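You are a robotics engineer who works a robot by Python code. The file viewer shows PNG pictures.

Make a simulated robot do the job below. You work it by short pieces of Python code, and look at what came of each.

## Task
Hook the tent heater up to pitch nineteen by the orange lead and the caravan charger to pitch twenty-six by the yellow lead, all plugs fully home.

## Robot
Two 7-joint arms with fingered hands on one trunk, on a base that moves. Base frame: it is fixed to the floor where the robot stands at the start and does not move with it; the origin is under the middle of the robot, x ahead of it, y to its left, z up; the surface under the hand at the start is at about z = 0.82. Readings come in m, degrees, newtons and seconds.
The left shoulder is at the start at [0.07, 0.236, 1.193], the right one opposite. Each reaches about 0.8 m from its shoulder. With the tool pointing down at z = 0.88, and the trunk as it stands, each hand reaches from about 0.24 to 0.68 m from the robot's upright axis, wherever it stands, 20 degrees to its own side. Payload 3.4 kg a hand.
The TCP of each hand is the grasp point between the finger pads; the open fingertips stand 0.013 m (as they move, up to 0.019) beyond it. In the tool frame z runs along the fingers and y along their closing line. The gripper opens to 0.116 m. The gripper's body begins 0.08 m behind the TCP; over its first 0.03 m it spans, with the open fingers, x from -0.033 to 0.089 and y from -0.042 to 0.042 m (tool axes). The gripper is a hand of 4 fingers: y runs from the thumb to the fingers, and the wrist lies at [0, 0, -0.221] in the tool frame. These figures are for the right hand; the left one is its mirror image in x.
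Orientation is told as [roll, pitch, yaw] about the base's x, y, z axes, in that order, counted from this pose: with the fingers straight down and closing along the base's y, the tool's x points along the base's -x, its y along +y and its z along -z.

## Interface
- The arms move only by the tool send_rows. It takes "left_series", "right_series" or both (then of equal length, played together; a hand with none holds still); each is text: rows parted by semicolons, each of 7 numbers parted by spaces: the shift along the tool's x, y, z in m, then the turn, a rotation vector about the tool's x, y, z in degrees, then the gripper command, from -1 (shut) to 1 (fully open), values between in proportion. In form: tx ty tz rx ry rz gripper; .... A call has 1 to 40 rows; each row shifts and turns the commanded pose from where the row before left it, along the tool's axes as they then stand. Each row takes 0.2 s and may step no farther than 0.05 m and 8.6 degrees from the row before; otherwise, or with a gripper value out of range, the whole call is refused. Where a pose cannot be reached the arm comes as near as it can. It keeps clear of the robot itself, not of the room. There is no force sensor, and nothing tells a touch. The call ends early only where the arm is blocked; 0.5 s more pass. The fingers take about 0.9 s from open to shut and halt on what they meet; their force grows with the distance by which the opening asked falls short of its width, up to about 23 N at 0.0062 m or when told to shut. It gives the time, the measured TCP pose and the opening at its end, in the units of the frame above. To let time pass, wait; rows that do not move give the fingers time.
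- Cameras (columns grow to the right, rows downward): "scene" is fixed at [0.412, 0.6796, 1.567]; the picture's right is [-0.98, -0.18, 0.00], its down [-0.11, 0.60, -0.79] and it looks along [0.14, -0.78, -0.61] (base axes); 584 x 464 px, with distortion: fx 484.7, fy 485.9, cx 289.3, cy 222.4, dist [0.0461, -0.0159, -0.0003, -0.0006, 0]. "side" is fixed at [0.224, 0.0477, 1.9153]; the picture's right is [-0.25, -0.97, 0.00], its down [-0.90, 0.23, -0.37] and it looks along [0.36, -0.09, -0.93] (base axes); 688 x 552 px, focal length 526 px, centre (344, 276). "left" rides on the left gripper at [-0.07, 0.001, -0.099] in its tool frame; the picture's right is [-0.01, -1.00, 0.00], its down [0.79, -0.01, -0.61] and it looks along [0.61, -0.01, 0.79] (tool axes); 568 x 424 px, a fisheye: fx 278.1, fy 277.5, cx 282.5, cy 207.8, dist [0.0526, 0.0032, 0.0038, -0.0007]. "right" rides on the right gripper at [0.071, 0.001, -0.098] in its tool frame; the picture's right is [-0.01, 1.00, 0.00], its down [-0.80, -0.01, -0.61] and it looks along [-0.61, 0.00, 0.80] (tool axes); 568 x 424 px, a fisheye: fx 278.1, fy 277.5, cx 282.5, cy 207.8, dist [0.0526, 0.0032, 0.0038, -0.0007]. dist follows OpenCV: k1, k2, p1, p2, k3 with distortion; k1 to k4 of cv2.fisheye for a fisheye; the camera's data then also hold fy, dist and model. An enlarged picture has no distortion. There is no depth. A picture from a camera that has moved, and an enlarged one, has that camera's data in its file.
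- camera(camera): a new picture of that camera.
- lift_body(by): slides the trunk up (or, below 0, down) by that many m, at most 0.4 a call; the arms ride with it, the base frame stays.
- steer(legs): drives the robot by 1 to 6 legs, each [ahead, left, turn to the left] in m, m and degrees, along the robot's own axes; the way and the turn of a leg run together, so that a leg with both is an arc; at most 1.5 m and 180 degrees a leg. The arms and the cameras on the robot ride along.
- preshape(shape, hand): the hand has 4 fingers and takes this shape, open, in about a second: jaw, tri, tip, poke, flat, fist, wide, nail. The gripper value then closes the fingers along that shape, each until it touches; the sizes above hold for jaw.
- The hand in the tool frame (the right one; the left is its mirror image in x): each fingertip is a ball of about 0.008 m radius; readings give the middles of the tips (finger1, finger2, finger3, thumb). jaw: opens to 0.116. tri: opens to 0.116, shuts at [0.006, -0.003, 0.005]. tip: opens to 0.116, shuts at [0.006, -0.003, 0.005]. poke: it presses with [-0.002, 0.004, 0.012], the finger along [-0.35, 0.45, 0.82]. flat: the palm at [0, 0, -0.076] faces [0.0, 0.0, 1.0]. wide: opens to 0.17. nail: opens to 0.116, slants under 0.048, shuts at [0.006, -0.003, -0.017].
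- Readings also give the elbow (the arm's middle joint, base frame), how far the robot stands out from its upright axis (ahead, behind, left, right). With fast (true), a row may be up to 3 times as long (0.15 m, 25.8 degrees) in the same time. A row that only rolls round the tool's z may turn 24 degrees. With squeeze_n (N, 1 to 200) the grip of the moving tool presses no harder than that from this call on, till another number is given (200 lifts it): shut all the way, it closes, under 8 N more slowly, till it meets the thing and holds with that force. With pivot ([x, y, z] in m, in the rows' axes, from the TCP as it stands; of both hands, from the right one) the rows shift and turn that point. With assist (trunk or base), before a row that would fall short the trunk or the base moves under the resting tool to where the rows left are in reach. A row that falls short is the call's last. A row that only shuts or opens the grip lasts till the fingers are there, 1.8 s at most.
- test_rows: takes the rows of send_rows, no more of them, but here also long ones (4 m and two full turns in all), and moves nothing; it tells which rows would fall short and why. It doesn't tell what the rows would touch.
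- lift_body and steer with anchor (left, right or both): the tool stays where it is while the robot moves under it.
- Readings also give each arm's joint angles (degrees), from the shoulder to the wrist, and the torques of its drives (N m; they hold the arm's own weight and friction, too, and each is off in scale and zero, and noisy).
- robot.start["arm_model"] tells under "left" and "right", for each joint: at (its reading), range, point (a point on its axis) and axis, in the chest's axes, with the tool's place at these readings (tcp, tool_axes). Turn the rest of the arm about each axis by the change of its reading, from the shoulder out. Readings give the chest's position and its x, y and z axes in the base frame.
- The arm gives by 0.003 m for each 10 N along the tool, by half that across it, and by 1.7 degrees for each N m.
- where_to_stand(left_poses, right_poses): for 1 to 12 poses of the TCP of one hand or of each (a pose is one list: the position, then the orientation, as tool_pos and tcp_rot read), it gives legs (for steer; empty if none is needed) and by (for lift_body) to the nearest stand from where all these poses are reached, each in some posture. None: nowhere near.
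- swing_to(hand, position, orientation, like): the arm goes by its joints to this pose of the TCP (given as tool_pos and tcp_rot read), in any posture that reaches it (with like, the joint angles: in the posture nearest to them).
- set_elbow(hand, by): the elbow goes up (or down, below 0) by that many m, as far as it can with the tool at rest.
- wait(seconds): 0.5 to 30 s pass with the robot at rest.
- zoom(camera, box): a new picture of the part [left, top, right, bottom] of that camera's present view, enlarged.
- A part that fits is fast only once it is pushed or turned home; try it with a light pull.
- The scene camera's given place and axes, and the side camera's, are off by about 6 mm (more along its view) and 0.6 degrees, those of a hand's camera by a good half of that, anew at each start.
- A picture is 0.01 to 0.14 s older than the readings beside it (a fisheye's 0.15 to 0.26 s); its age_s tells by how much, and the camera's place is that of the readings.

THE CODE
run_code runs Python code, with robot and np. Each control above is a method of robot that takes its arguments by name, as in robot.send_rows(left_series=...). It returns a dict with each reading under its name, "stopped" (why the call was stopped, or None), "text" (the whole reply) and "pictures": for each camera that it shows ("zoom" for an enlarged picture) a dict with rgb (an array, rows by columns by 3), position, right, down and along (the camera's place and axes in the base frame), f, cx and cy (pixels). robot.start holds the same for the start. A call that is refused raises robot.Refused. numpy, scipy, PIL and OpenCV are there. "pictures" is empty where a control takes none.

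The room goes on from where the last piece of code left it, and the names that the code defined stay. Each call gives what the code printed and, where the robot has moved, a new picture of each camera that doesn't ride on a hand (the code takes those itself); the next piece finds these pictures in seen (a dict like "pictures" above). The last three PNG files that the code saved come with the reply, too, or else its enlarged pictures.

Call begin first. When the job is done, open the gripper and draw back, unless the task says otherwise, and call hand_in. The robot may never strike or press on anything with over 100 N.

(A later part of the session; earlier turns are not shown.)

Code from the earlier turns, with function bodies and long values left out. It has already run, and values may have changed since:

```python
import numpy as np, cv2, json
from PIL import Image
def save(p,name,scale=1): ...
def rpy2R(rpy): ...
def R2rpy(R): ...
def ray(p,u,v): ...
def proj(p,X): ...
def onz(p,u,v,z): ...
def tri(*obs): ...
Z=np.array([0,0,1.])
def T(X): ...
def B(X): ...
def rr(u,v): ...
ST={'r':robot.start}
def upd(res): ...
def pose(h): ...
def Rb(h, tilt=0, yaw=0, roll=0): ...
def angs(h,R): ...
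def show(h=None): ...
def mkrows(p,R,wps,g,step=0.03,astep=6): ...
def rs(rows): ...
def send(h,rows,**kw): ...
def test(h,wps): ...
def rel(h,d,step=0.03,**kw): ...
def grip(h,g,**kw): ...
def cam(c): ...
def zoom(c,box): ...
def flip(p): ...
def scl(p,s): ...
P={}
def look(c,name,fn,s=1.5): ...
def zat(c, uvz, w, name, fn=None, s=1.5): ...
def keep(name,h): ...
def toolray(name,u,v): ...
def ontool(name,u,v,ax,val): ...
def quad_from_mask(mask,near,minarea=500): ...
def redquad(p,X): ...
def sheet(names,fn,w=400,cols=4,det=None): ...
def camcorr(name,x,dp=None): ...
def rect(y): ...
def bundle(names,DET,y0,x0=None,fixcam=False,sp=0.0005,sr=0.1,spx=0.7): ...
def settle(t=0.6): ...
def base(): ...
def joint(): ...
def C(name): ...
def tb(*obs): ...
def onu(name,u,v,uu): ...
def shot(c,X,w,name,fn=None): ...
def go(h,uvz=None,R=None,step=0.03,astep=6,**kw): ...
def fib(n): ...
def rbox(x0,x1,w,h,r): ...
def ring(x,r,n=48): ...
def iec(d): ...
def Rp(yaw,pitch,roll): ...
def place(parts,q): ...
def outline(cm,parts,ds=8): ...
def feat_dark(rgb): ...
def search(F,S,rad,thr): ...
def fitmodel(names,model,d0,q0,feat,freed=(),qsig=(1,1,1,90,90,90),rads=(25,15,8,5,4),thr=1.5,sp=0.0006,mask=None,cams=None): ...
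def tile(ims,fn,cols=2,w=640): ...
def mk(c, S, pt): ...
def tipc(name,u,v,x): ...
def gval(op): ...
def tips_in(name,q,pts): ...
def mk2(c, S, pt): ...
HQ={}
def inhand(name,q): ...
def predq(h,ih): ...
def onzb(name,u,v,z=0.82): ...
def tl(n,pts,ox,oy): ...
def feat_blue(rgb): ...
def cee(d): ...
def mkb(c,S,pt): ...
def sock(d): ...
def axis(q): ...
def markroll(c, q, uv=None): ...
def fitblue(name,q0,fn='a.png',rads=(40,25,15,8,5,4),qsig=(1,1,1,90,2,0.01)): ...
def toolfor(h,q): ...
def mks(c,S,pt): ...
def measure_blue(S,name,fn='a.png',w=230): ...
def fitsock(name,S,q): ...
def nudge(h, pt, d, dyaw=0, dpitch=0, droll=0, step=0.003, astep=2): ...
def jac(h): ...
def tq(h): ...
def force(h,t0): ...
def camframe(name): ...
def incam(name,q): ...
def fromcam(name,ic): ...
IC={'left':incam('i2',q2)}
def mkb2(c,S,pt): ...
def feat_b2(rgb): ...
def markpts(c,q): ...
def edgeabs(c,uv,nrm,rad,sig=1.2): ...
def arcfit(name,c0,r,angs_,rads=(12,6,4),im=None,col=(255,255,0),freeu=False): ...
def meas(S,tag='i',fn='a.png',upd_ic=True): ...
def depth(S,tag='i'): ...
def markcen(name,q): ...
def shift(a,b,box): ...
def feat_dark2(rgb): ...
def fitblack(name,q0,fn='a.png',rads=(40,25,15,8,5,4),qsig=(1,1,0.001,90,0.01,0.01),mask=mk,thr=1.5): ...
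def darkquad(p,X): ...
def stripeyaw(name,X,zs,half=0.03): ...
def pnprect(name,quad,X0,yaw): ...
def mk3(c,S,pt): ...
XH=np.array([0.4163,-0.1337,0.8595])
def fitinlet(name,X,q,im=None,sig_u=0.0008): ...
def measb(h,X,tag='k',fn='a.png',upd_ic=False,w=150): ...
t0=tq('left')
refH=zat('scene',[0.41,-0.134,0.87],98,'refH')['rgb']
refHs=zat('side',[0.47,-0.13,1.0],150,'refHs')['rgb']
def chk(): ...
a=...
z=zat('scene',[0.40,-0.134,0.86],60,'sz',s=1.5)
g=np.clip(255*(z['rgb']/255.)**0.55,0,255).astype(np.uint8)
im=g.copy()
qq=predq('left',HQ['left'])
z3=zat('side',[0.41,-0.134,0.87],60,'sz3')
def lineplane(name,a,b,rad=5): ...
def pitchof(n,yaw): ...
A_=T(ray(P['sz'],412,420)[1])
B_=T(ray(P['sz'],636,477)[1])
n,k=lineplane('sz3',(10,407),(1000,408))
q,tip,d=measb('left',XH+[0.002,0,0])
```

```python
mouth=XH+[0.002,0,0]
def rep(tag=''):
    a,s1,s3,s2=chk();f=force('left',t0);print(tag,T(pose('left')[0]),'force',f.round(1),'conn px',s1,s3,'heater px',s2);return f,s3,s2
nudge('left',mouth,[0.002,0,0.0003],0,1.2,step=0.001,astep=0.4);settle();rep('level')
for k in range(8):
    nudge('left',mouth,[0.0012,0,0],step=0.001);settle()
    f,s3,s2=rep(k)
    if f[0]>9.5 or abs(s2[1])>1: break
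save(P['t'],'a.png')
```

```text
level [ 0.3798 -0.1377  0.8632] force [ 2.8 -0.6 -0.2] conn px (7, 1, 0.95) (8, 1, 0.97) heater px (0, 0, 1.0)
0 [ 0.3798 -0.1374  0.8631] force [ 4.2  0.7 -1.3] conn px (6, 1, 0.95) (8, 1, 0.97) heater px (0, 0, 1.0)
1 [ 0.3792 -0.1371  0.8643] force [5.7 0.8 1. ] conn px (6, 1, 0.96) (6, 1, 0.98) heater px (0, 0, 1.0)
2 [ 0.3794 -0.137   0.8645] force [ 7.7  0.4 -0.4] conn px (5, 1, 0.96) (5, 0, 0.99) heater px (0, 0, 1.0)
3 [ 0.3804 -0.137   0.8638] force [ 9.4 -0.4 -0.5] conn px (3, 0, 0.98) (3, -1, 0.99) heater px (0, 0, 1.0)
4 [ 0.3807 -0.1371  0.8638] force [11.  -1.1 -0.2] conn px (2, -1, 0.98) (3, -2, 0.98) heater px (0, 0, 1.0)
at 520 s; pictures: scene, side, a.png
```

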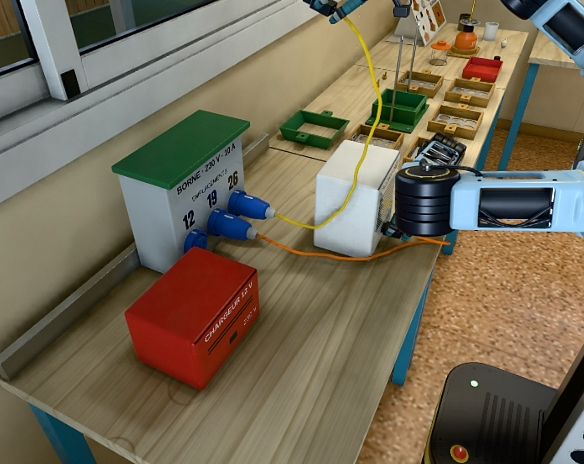

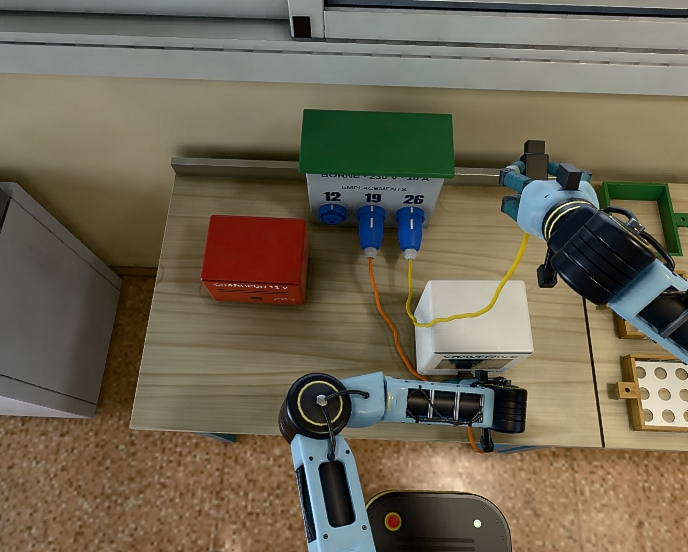

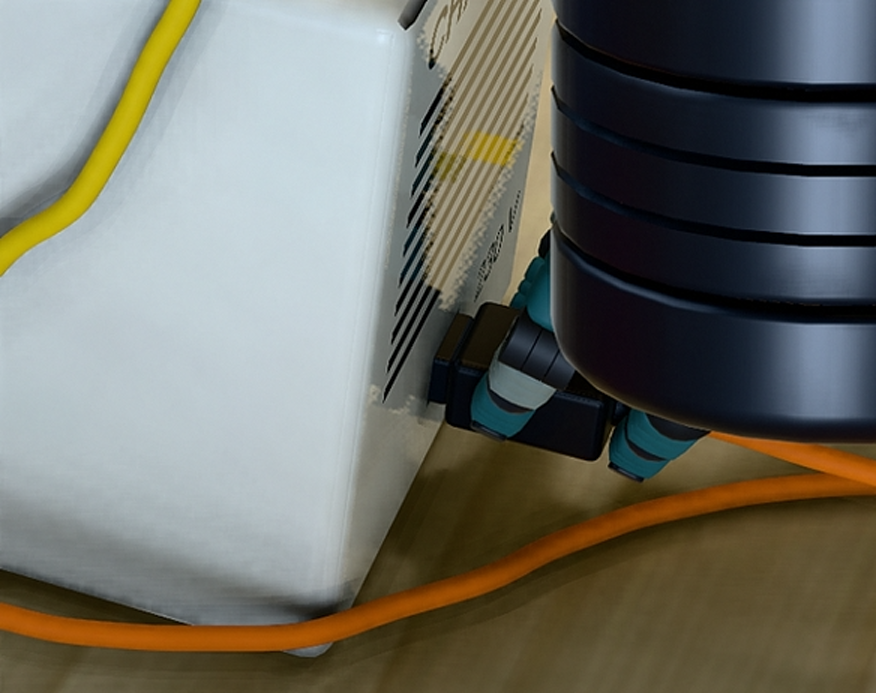

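```python
nudge('left',mouth,[-0.004,0,0],step=0.001);settle();rep('relaxed')
GRASP_H=pose('left')
grip('left',gval(0.046));settle();rep('open')
rel('left',[-0.004,0,0.03],step=0.006);settle();rep('up')
look('left','t','b.png')
rel('left',[-0.025,0.0,0.08],step=0.015);go('left',[0.35,0.0,1.08],Rb('left',12));go('left',[0.38,0.20,1.12],Rb('left',12));settle();rep('away');save(P['t'],'a.png')
```

```text
relaxed [ 0.3805 -0.1369  0.8633] force [ 2.3  0.4 -1.7] conn px (2, 0, 0.98) (2, 0, 0.98) heater px (0, 0, 1.0)
open [ 0.3819 -0.1351  0.862 ] force [-0.2  0.4  0.9] conn px (117, 36, 0.88) (-1, 4, 0.9) heater px (0, 0, 1.0)
up [ 0.377  -0.1352  0.8926] force [-0.2  0.2  0.9] conn px (0, 2, 0.97) (0, 4, 0.92) heater px (0, 0, 1.0)
away [0.3806 0.2004 1.1213] force [ 1.6 -0.4 -4.2] conn px (0, 2, 0.97) (0, 4, 0.92) heater px (0, 0, 0.99)
at 534 s; pictures: scene, side, b.png, a.png
```

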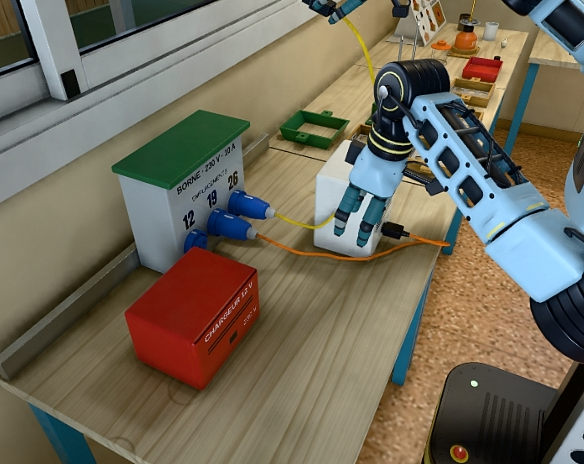

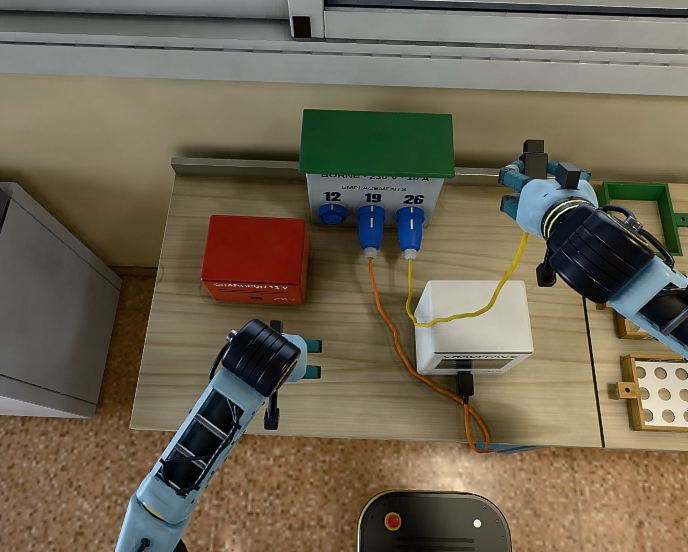

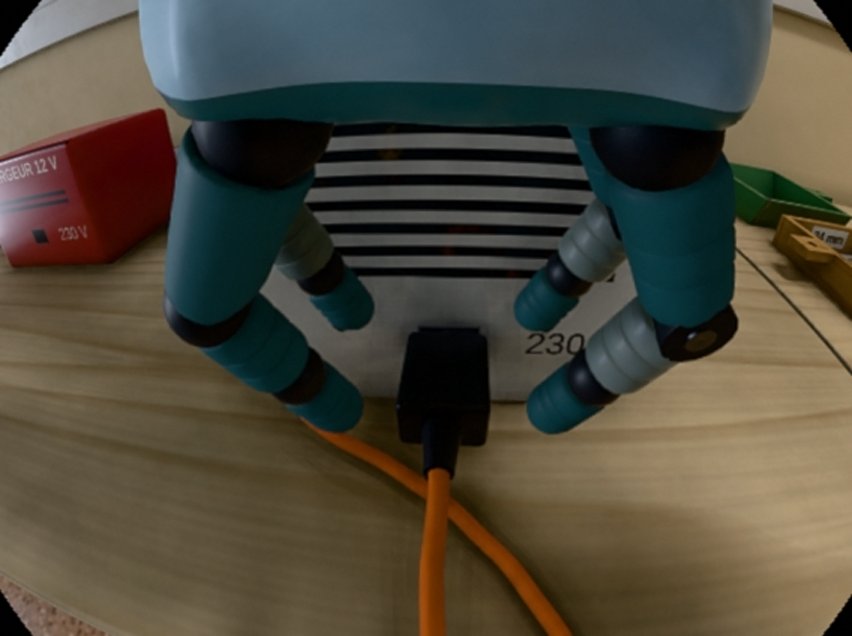

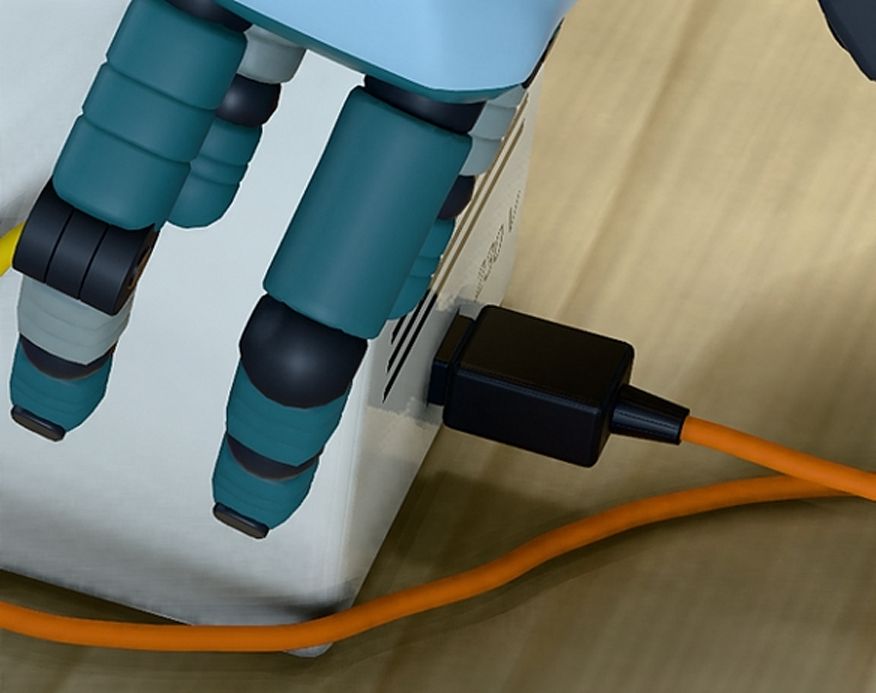

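```python
upd(robot.steer(legs=[[0.06,0.20,0]],anchor='right'));print(base())
go('right',[0.54,-0.12,1.28],Rb('right',40),step=0.012,astep=3)
upd(robot.steer(legs=[[0.0,0.23,0]]));settle();print(base());show()
look('right','t','a.png');print(ST['r']['right_fingertips'])
print(test('right',[([0.50,0.22,1.12],Rb('right',32)),([0.47,0.30,0.95],Rb('right',28)),([0.47,0.30,0.875],Rb('right',28)),([0.53,0.30,0.86],Rb('right',28))]))
```

```text
(array([0.024 , 0.0395]), 0.09999999999999964)
(array([0.023 , 0.2695]), 0.20000000000000107)
left uvz [0.4384 0.6333 1.1202] tilt,yaw,roll [12.1 -0.3  0.1] open 0.0474 q [100.5, 83.2, -73.9, 116.3, 96.2, -103.0, -56.8] elbow [0.148 0.773 1.212]
right uvz [0.5396 0.1059 1.2793] tilt,yaw,roll [40.3  0.1  0.1] open 0.014 q [122.6, 44.6, -80.8, 104.3, 85.5, -95.0, -30.8] elbow [ 0.273 -0.14   1.314]
[[0.0189, 0.0038, 0.0013], [-0.0192, 0.0201, 0.0042], [-0.019, -0.022, 0.0037], [0.019, -0.0044, 0.0013]]
every row is in reach
right fingertips at the last pose, as now bent (base frame): [[0.578, 0.152, 0.85], [0.616, 0.158, 0.865], [0.605, 0.118, 0.865], [0.576, 0.145, 0.85]]
at 544 s; pictures: scene, side, a.png
```

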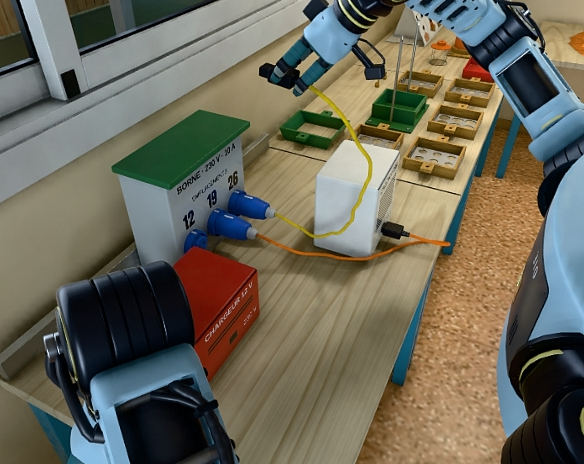

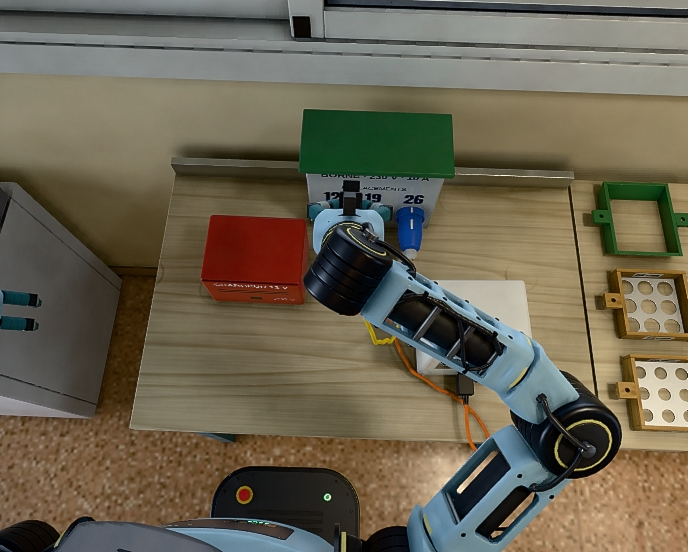

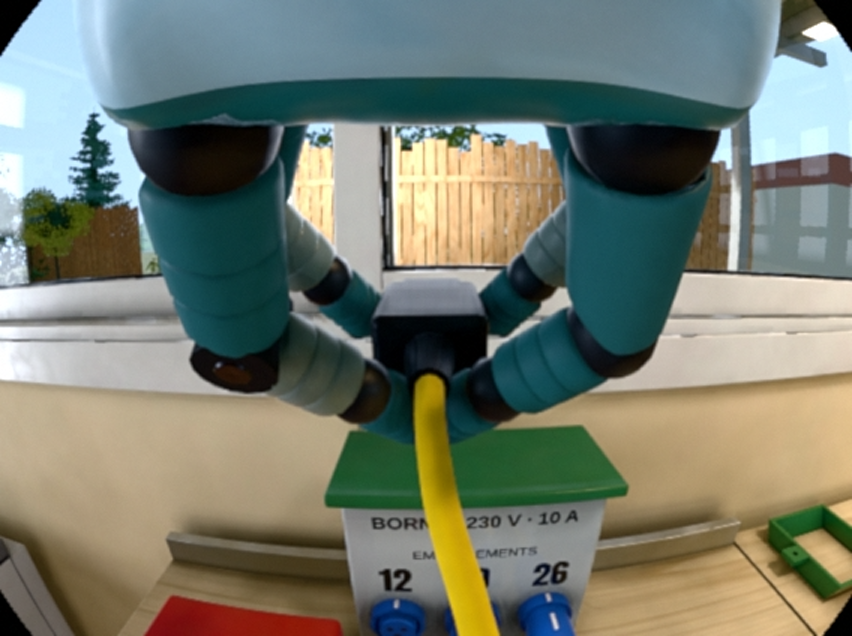

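```python
go('left',[0.42,0.68,1.12],Rb('left',12))
go('right',[0.50,0.22,1.12],Rb('right',30),step=0.012,astep=3)
go('right',[0.46,0.29,0.96],Rb('right',18),step=0.012,astep=3)
go('right',[0.46,0.29,0.875],Rb('right',11),step=0.01,astep=2);settle();show()
look('right','t','a.png');zat('scene',[0.46,0.29,0.87],130,'t2','b.png');print(ST['r']['right_fingertips'])
```

```text
left uvz [0.4191 0.6798 1.1186] tilt,yaw,roll [12.1  0.1  0. ] open 0.0474 q [99.5, 91.0, -72.8, 115.5, 96.3, -103.0, -64.8] elbow [0.113 0.776 1.208]
right uvz [0.4612 0.2883 0.8763] tilt,yaw,roll [10.6  0.1  0. ] open 0.014 q [86.6, 13.3, -103.9, 97.3, 73.6, -75.1, -2.0] elbow [ 0.367 -0.002  1.172]
[[0.0189, 0.0038, 0.0013], [-0.0192, 0.0201, 0.0042], [-0.019, -0.022, 0.0037], [0.019, -0.0044, 0.0013]]
at 556 s; pictures: scene, side, a.png, b.png
```

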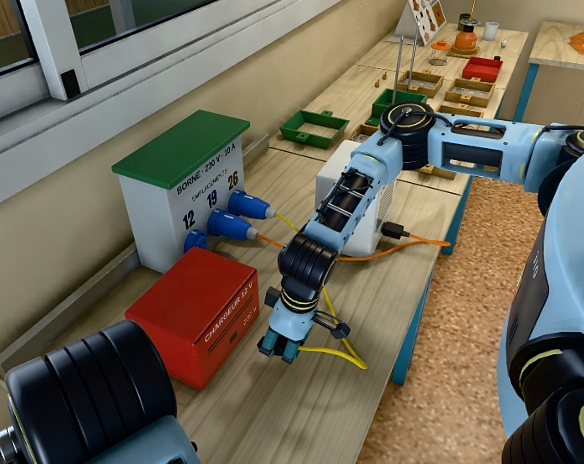

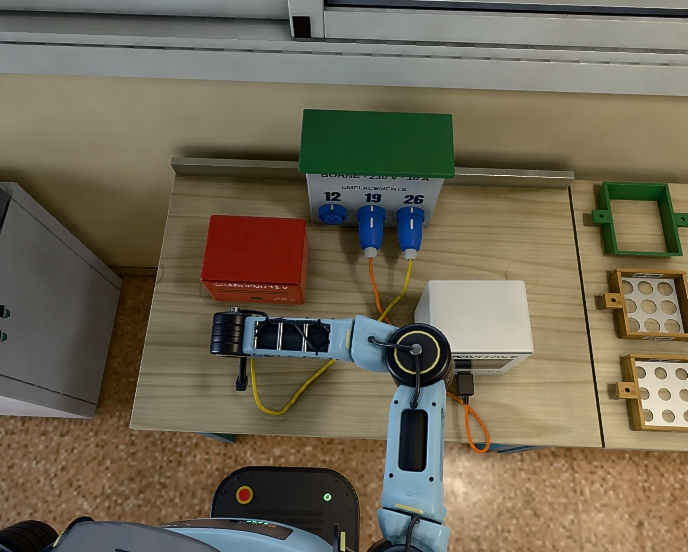

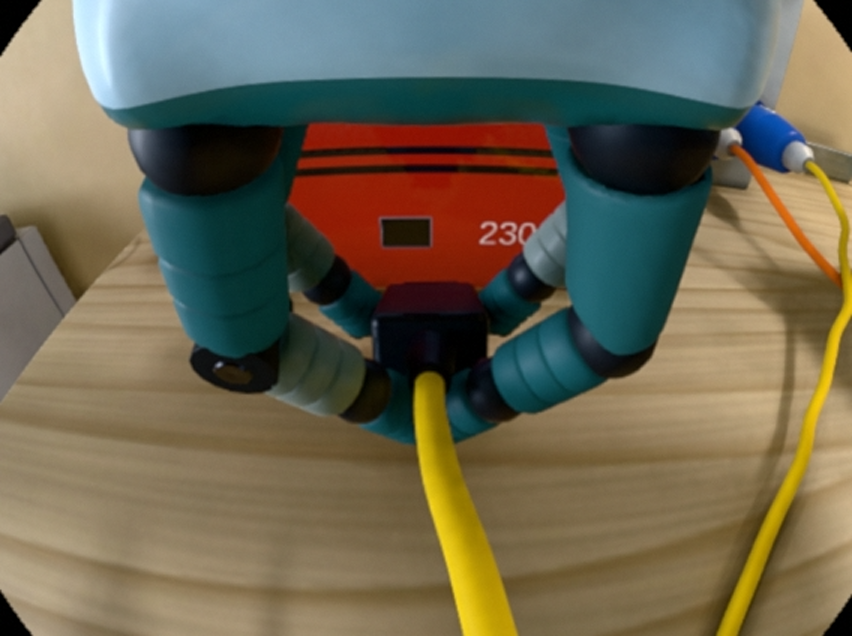

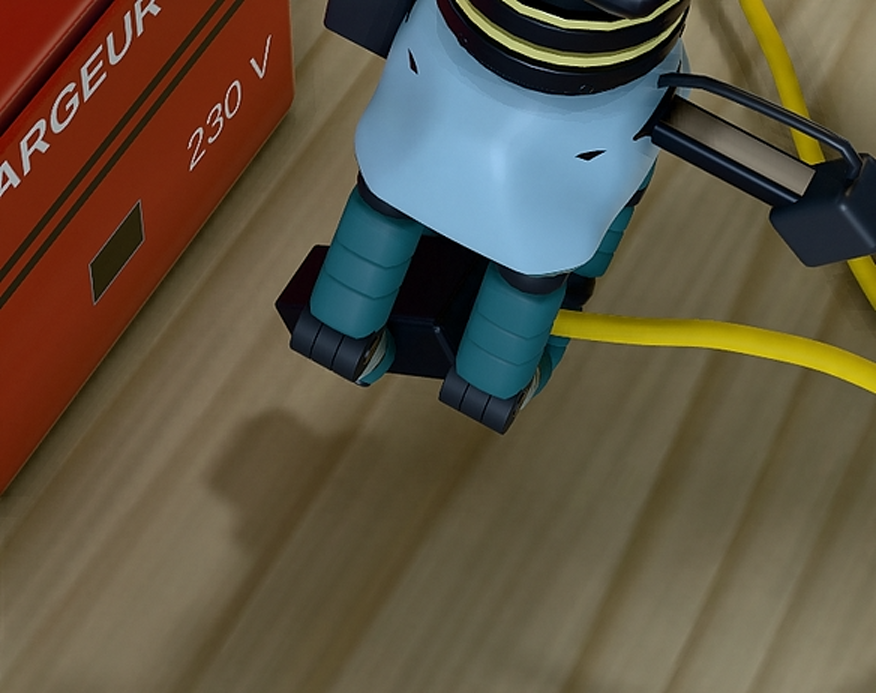

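```python
t0=tq('right')
go('right',[0.46,0.29,0.850],Rb('right',11),step=0.005);settle()
rel('right',[0,0,-0.0085],step=0.002);settle();show('right');print(force('right',t0).round(1))
look('right','t','a.png')
grip('right',gval(0.036));settle();print(ST['r']['right_fingertips'])
tp=T(pose('right')[0]);shot('right',tp+[0.013,0,-0.008],220,'y9')
QYB=fitblack('y9',[tp[0]+0.036,tp[1],0.829,0,0,0],fn='b.png',rads=(40,25,15,8,5,4),qsig=(1,1,1,90,1,1))
```

```text
right uvz [0.4618 0.2925 0.8432] tilt,yaw,roll [11.4 -0.3  0. ] open 0.0135 q [82.9, 11.5, -106.4, 94.4, 69.3, -72.3, -0.6] elbow [0.365 0.006 1.154]
[ 0.2 -0.2 -4.7]
[[0.0186, 0.0256, 0.0043], [-0.0186, 0.0278, 0.0053], [-0.019, -0.0272, 0.0049], [0.0194, -0.0264, 0.0047]]
[0.5185 0.2908 0.8142 4.6887 0.233  0.3669] sd [0.0009 0.0001 0.0006 0.2676 0.9876 0.688 ] cost 7.6 [28]
at 562 s; pictures: scene, side, a.png, b.png
```

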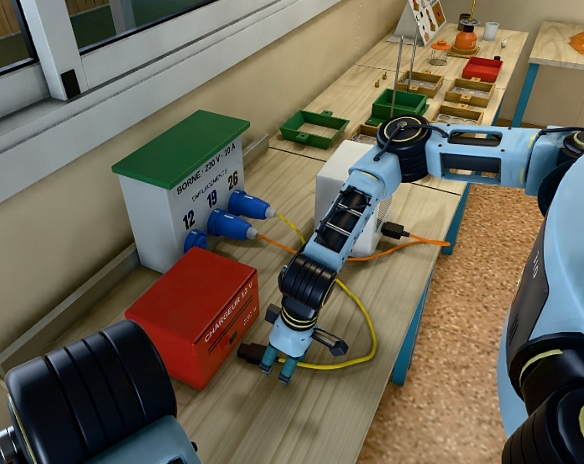

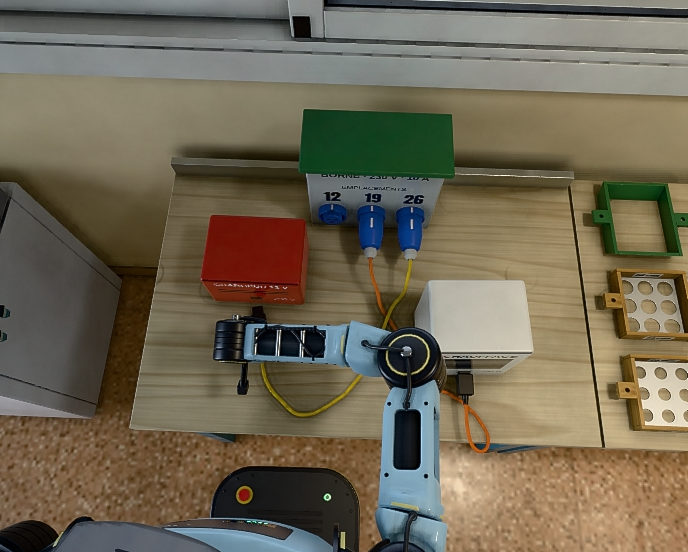

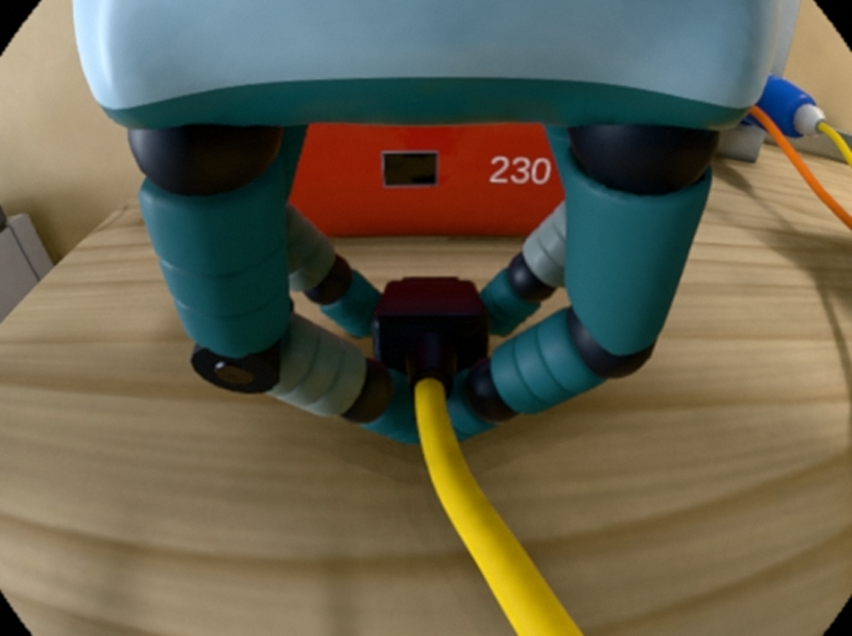

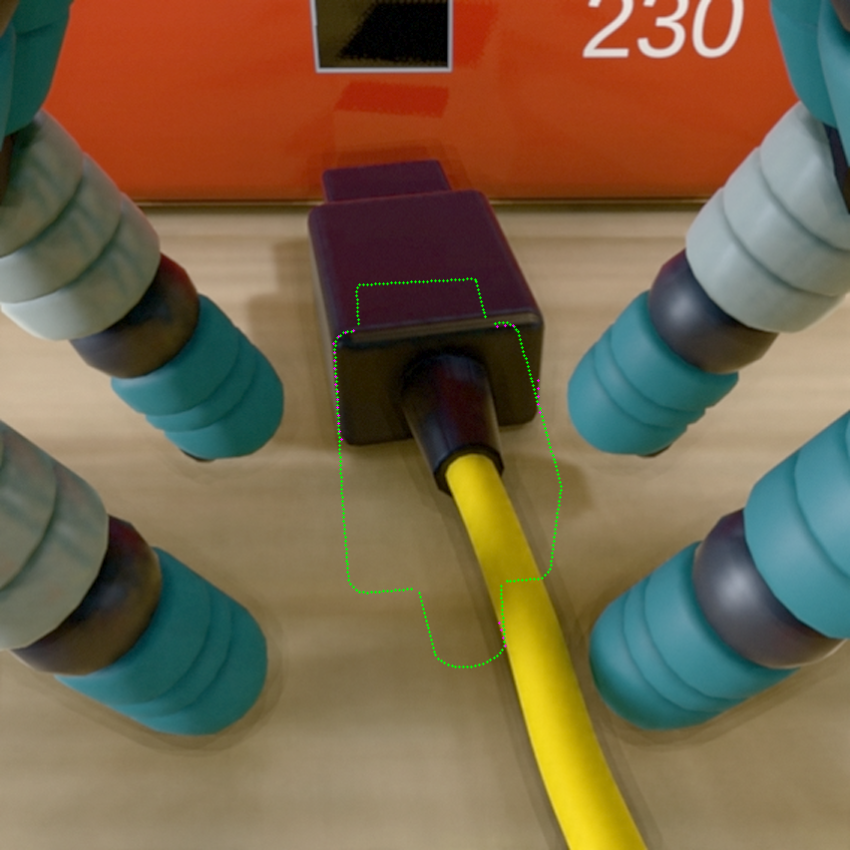

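```python
show('right'); show('left'); print(base())
look('right','y10','a.png')
zat('side',[0.51,0.298,0.83],130,'y10s','b.png')
zat('scene',[0.51,0.298,0.83],150,'y10c','c.png')
```

```text
right uvz [0.4612 0.2924 0.8412] tilt,yaw,roll [11.1 -0.4  0.2] open 0.0356 q [82.7, 11.4, -106.4, 94.1, 69.5, -72.2, -0.8] elbow [0.363 0.004 1.152]
left uvz [0.4188 0.6802 1.1192] tilt,yaw,roll [12.1  0.1  0. ] open 0.0474 q [99.5, 91.0, -72.8, 115.5, 96.3, -103.0, -64.8] elbow [0.113 0.777 1.209]
(array([0.023 , 0.2695]), 0.20000000000000107)
at 562 s; pictures: a.png, b.png, c.png
```

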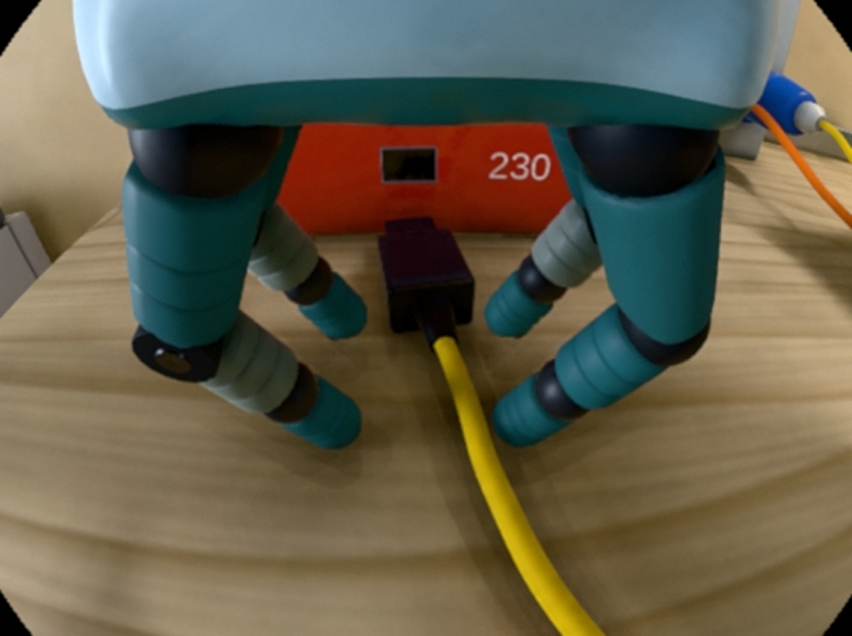

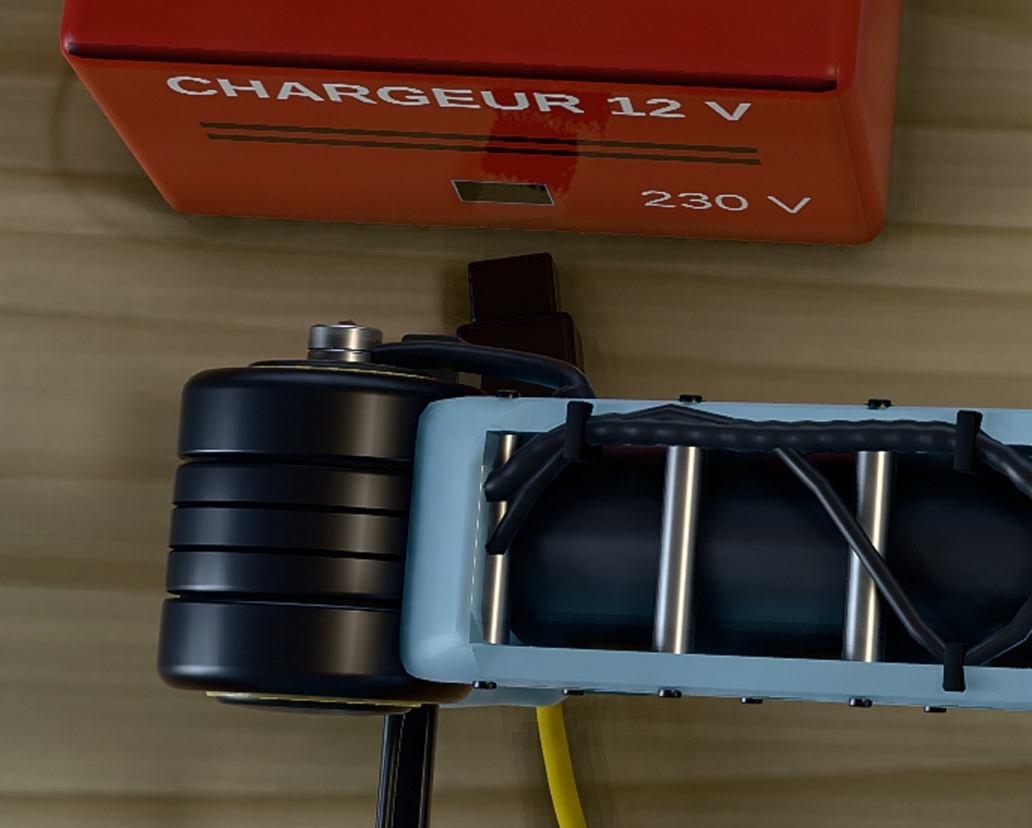

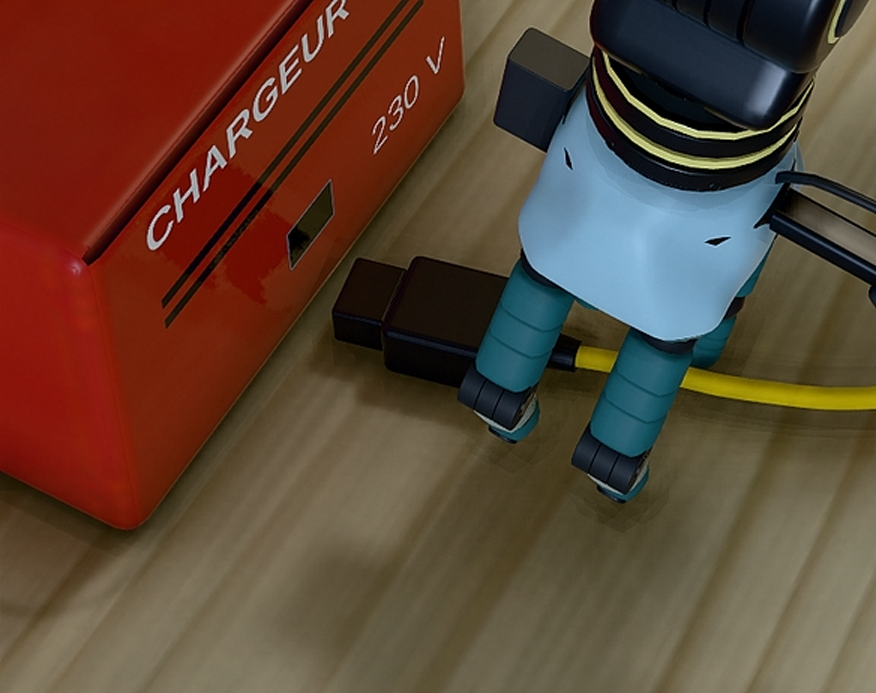

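```python
keep('y10','right')
# top face corners in the hand picture
for n,pts in (('y10',[(380,237),(450,232),(473,282),(388,288)]),('y10c',[(413,257),(385,330)]),('y10s',[(458,325),(573,313)])):
    for p in pts: print(n,p,onzb(n,p[0],p[1],0.8215+0.0222).round(4))
shot('right',[0.515,0.298,0.835],170,'y11','a.png')
```

```text
y10 (380, 237) [0.523  0.3084 0.8437]
y10 (450, 232) [0.5263 0.2804 0.8437]
y10 (473, 282) [0.4915 0.2749 0.8437]
y10 (388, 288) [0.4887 0.3033 0.8437]
y10c (413, 257) [0.5301 0.2783 0.8437]
y10c (385, 330) [0.5239 0.3065 0.8437]
y10s (458, 325) [0.5322 0.3151 0.8437]
y10s (573, 313) [0.5364 0.2846 0.8437]
at 562 s; pictures: a.png
```

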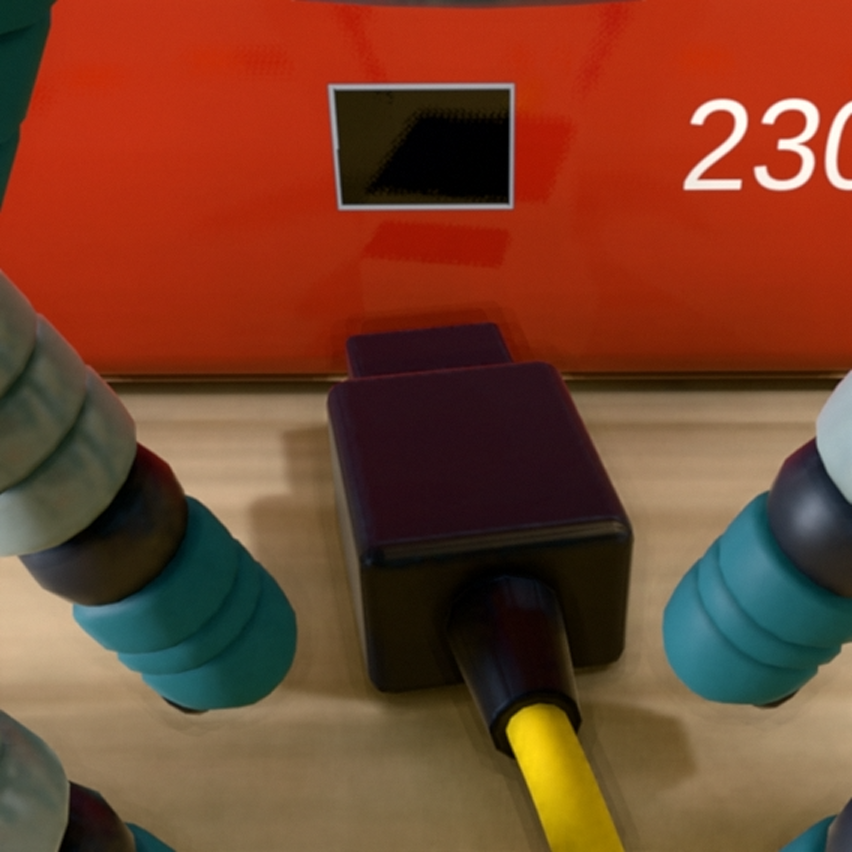

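```python
QYB=fitblack('y11',[0.526,0.2945,0.8325,8,0,0],'a.png',rads=(30,20,12,7,4),qsig=(1,1,0.002,90,0.01,0.01),mask=mk)
print(T(pose('right')[0]))
```

```text
[ 0.5366  0.2955  0.829   9.7916  0.0005 -0.0006] sd [0.0001 0.     0.0001 0.0621 0.01   0.01  ] cost 16.5 [123]
[0.4612 0.2924 0.8412]
at 562 s; pictures: a.png
```

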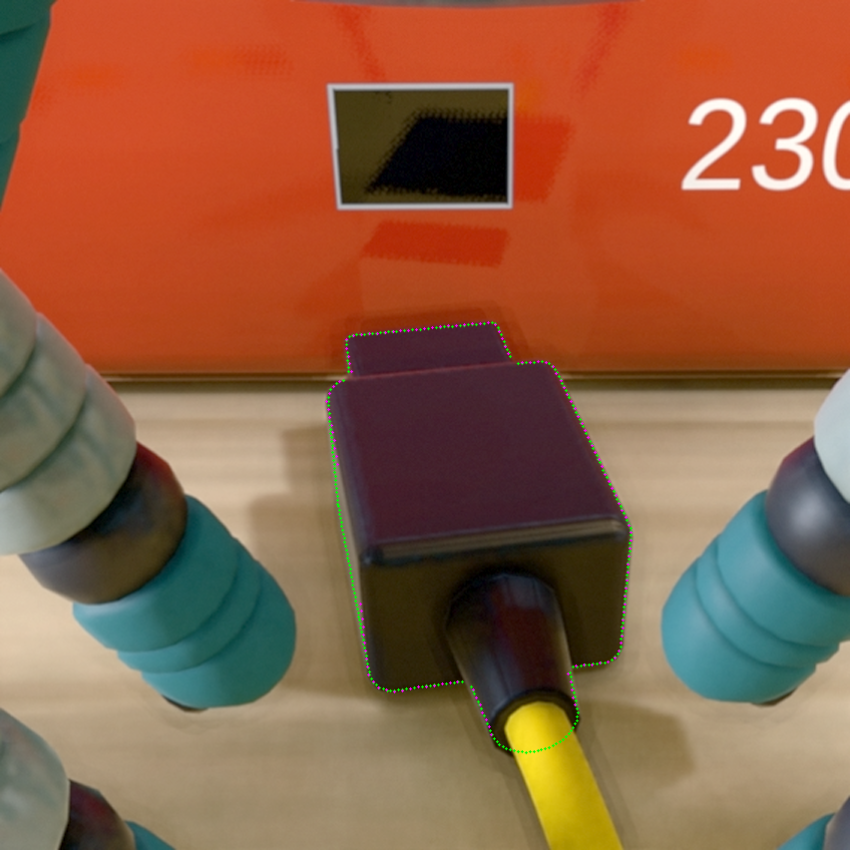

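```python
h='right'
ax=axis(QYB); g=QYB[:3]-0.0358*ax; g[2]=0.8392
print(g)
grip(h,gval(0.05))
go(h,np.r_[(g-0.035*ax)[:2],0.843],Rb(h,11,9.8),step=0.01,astep=3)
go(h,np.r_[g[:2],0.843],Rb(h,11,9.8),step=0.008)
settle();t0=tq(h)
go(h,g,Rb(h,11,9.8),step=0.002)
settle();show(h);print(force(h,t0).round(1))
shot('right',QYB[:3]-0.015*ax,220,'y12','b.png')
Q2=fitblack('y12',QYB,'a.png',rads=(20,12,7,4),qsig=(1,1,0.002,90,0.01,0.01),mask=mk3)
print(inhand('y12',Q2)[0])
zat('scene',[0.51,0.298,0.83],150,'y12c','c.png')
```

```text
[0.5014 0.2894 0.8392]
right uvz [0.5013 0.2905 0.8417] tilt,yaw,roll [11.  10.  -0.1] open 0.0508 q [83.2, 11.0, -106.4, 85.9, 73.3, -68.0, -19.1] elbow [0.363 0.01  1.151]
[-0.   0.1 -0. ]
[ 0.5354  0.2976  0.829   9.6782  0.001  -0.0011] sd [0.0001 0.     0.0001 0.0646 0.01   0.01  ] cost 7.9 [125]
[-0.0318  0.0011  0.0191]
at 567 s; pictures: scene, side, b.png, a.png, c.png
```

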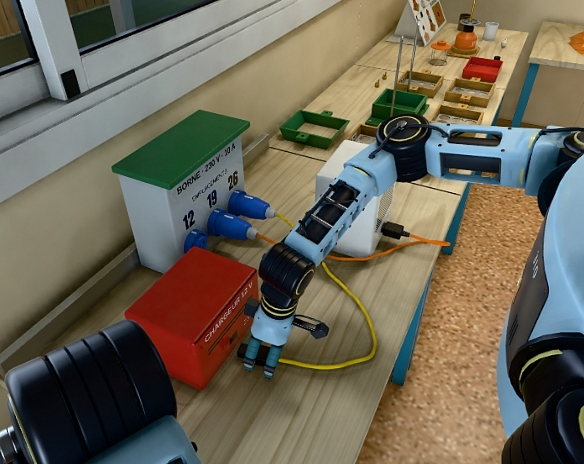

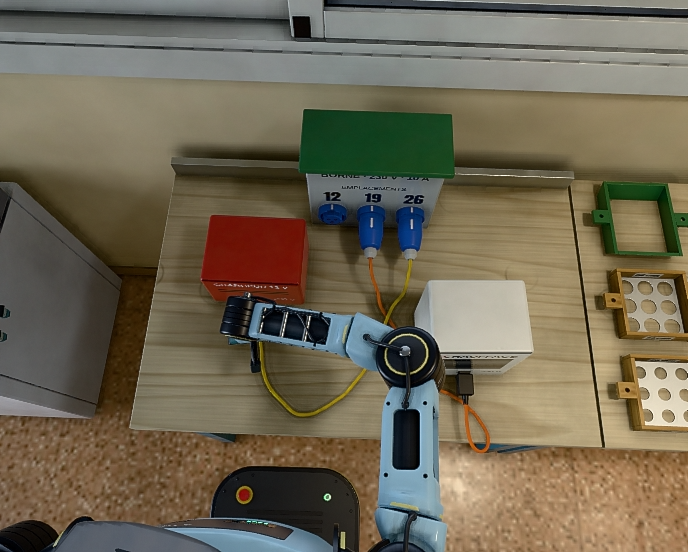

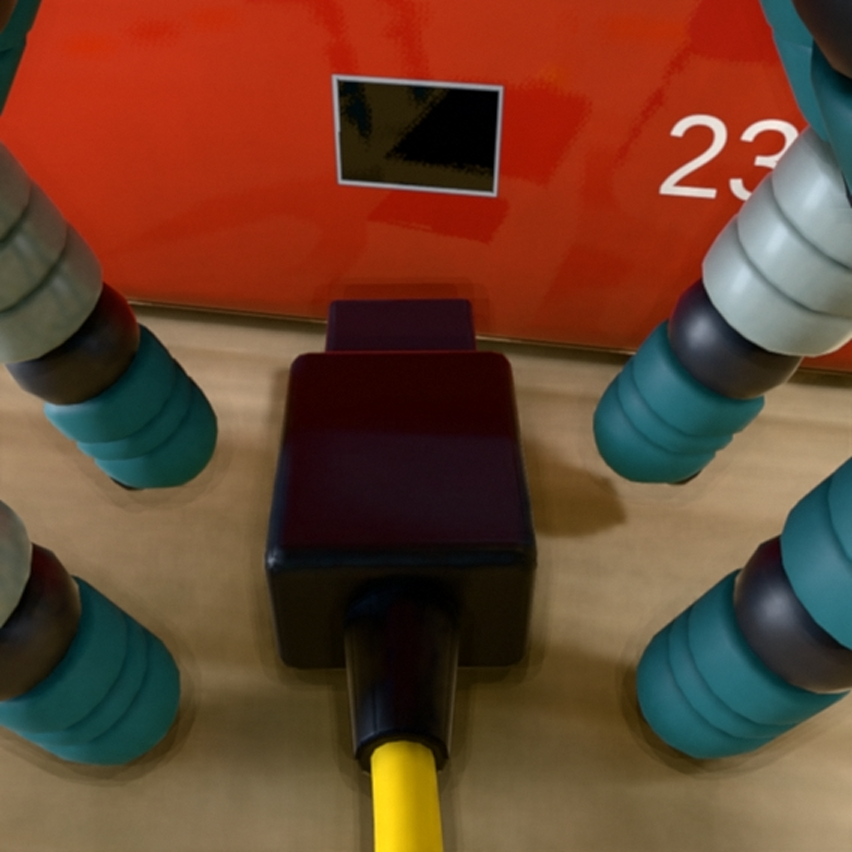

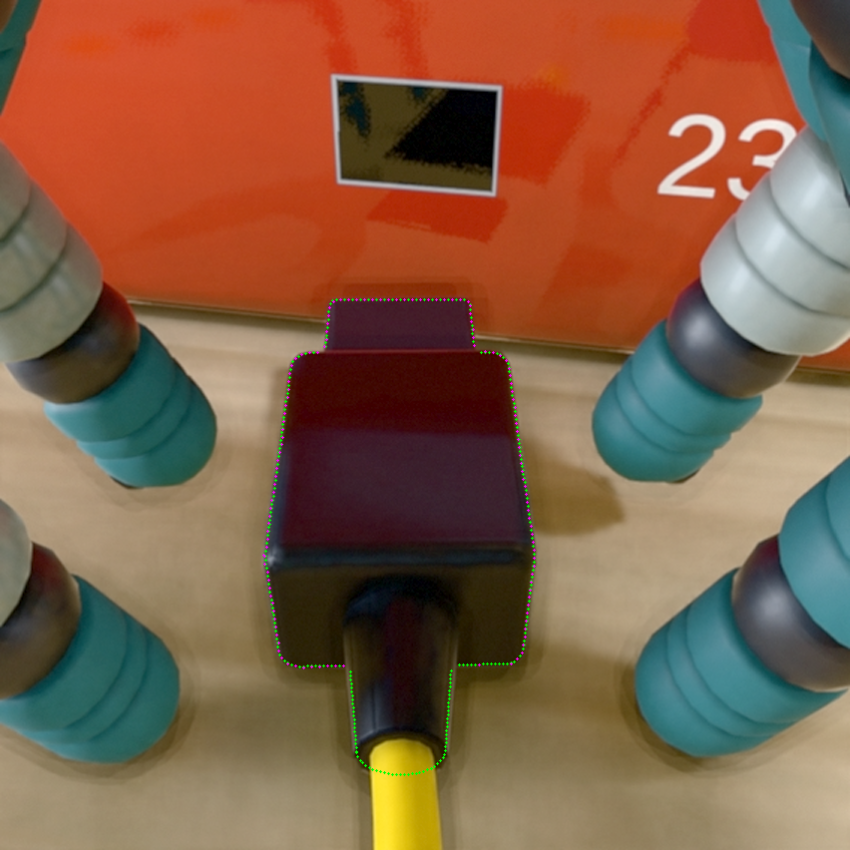

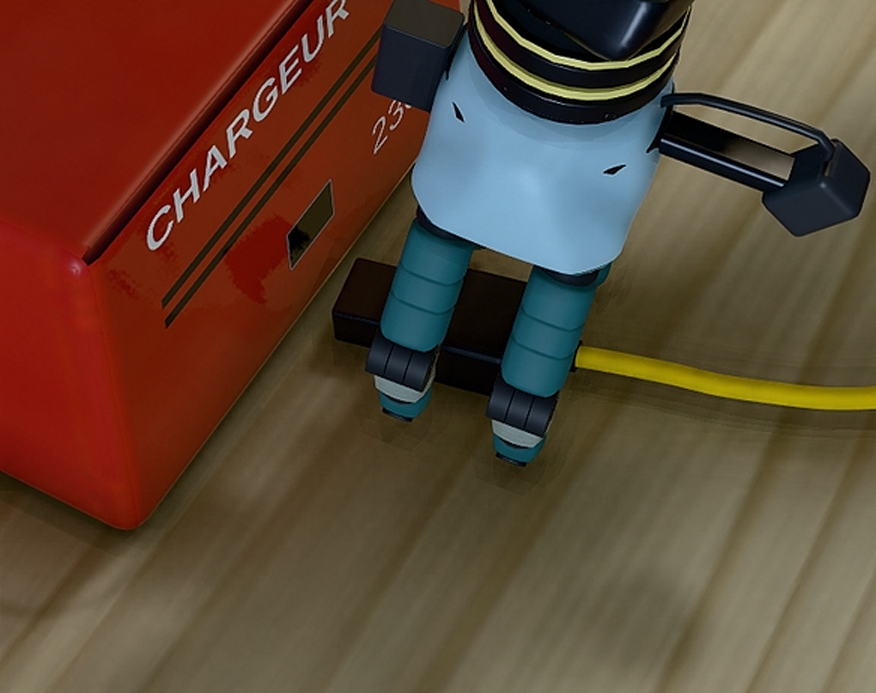

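```python
print([k for k in ST['r'].keys()])
def tips(h):
    r=ST['r'];k=[k for k in r if k.startswith(h) and 'tip' in k]
    return {kk:r[kk] for kk in k}
print(tips('right'))
```

```text
['stopped', 'text', 'time', 'left_tool_pos', 'left_tcp_rot', 'left_opening', 'left_shape', 'left_fingertips', 'left_joint angles', 'left_joint torques', 'left_elbow', 'right_tool_pos', 'right_tcp_rot', 'right_opening', 'right_shape', 'right_fingertips', 'right_joint angles', 'right_joint torques', 'right_elbow', 'trunk travel left (down, up)', 'robot x, y, heading', 'stands out', 'chest position', 'chest axes', 'pictures']
{'right_fingertips': [[0.019, 0.0331, 0.005], [-0.0187, 0.0334, 0.005], [-0.0191, -0.0333, 0.0046], [0.0183, -0.0346, 0.0047]]}
at 567 s; pictures: none, as the robot has not moved
```

```python
t0=tq(h)
for i in range(6):
    rel(h,[0,0,-0.001]);settle(0.5);f=force(h,t0);p=T(pose(h)[0]);print(p.round(4),f.round(1))
    if abs(f[2])>4.5 or p[2]<0.8378: break
shot('right',QYB[:3]-0.015*ax,220,'y12','b.png')
Q2=fitblack('y12',Q2,'a.png',rads=(20,12,7,4),qsig=(1,1,0.002,90,0.01,0.01),mask=mk3)
print(inhand('y12',Q2)[0])
```

```text
[0.5017 0.2897 0.838 ] [ 0.1 -0.1 -0.1]
[0.501  0.2897 0.8381] [ 0.8 -0.1 -1.8]
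[0.5009 0.2903 0.8379] [ 0.3  0.1 -4.2]
[0.501  0.2901 0.8381] [ 1.5 -0.  -7.7]
[ 0.5355  0.2971  0.8284  9.5783  0.0013 -0.0014] sd [0.0001 0.     0.0001 0.0668 0.01   0.01  ] cost 7.7 [121]
[-0.0327  0.0009  0.0161]
at 572 s; pictures: scene, side, b.png, a.png
```

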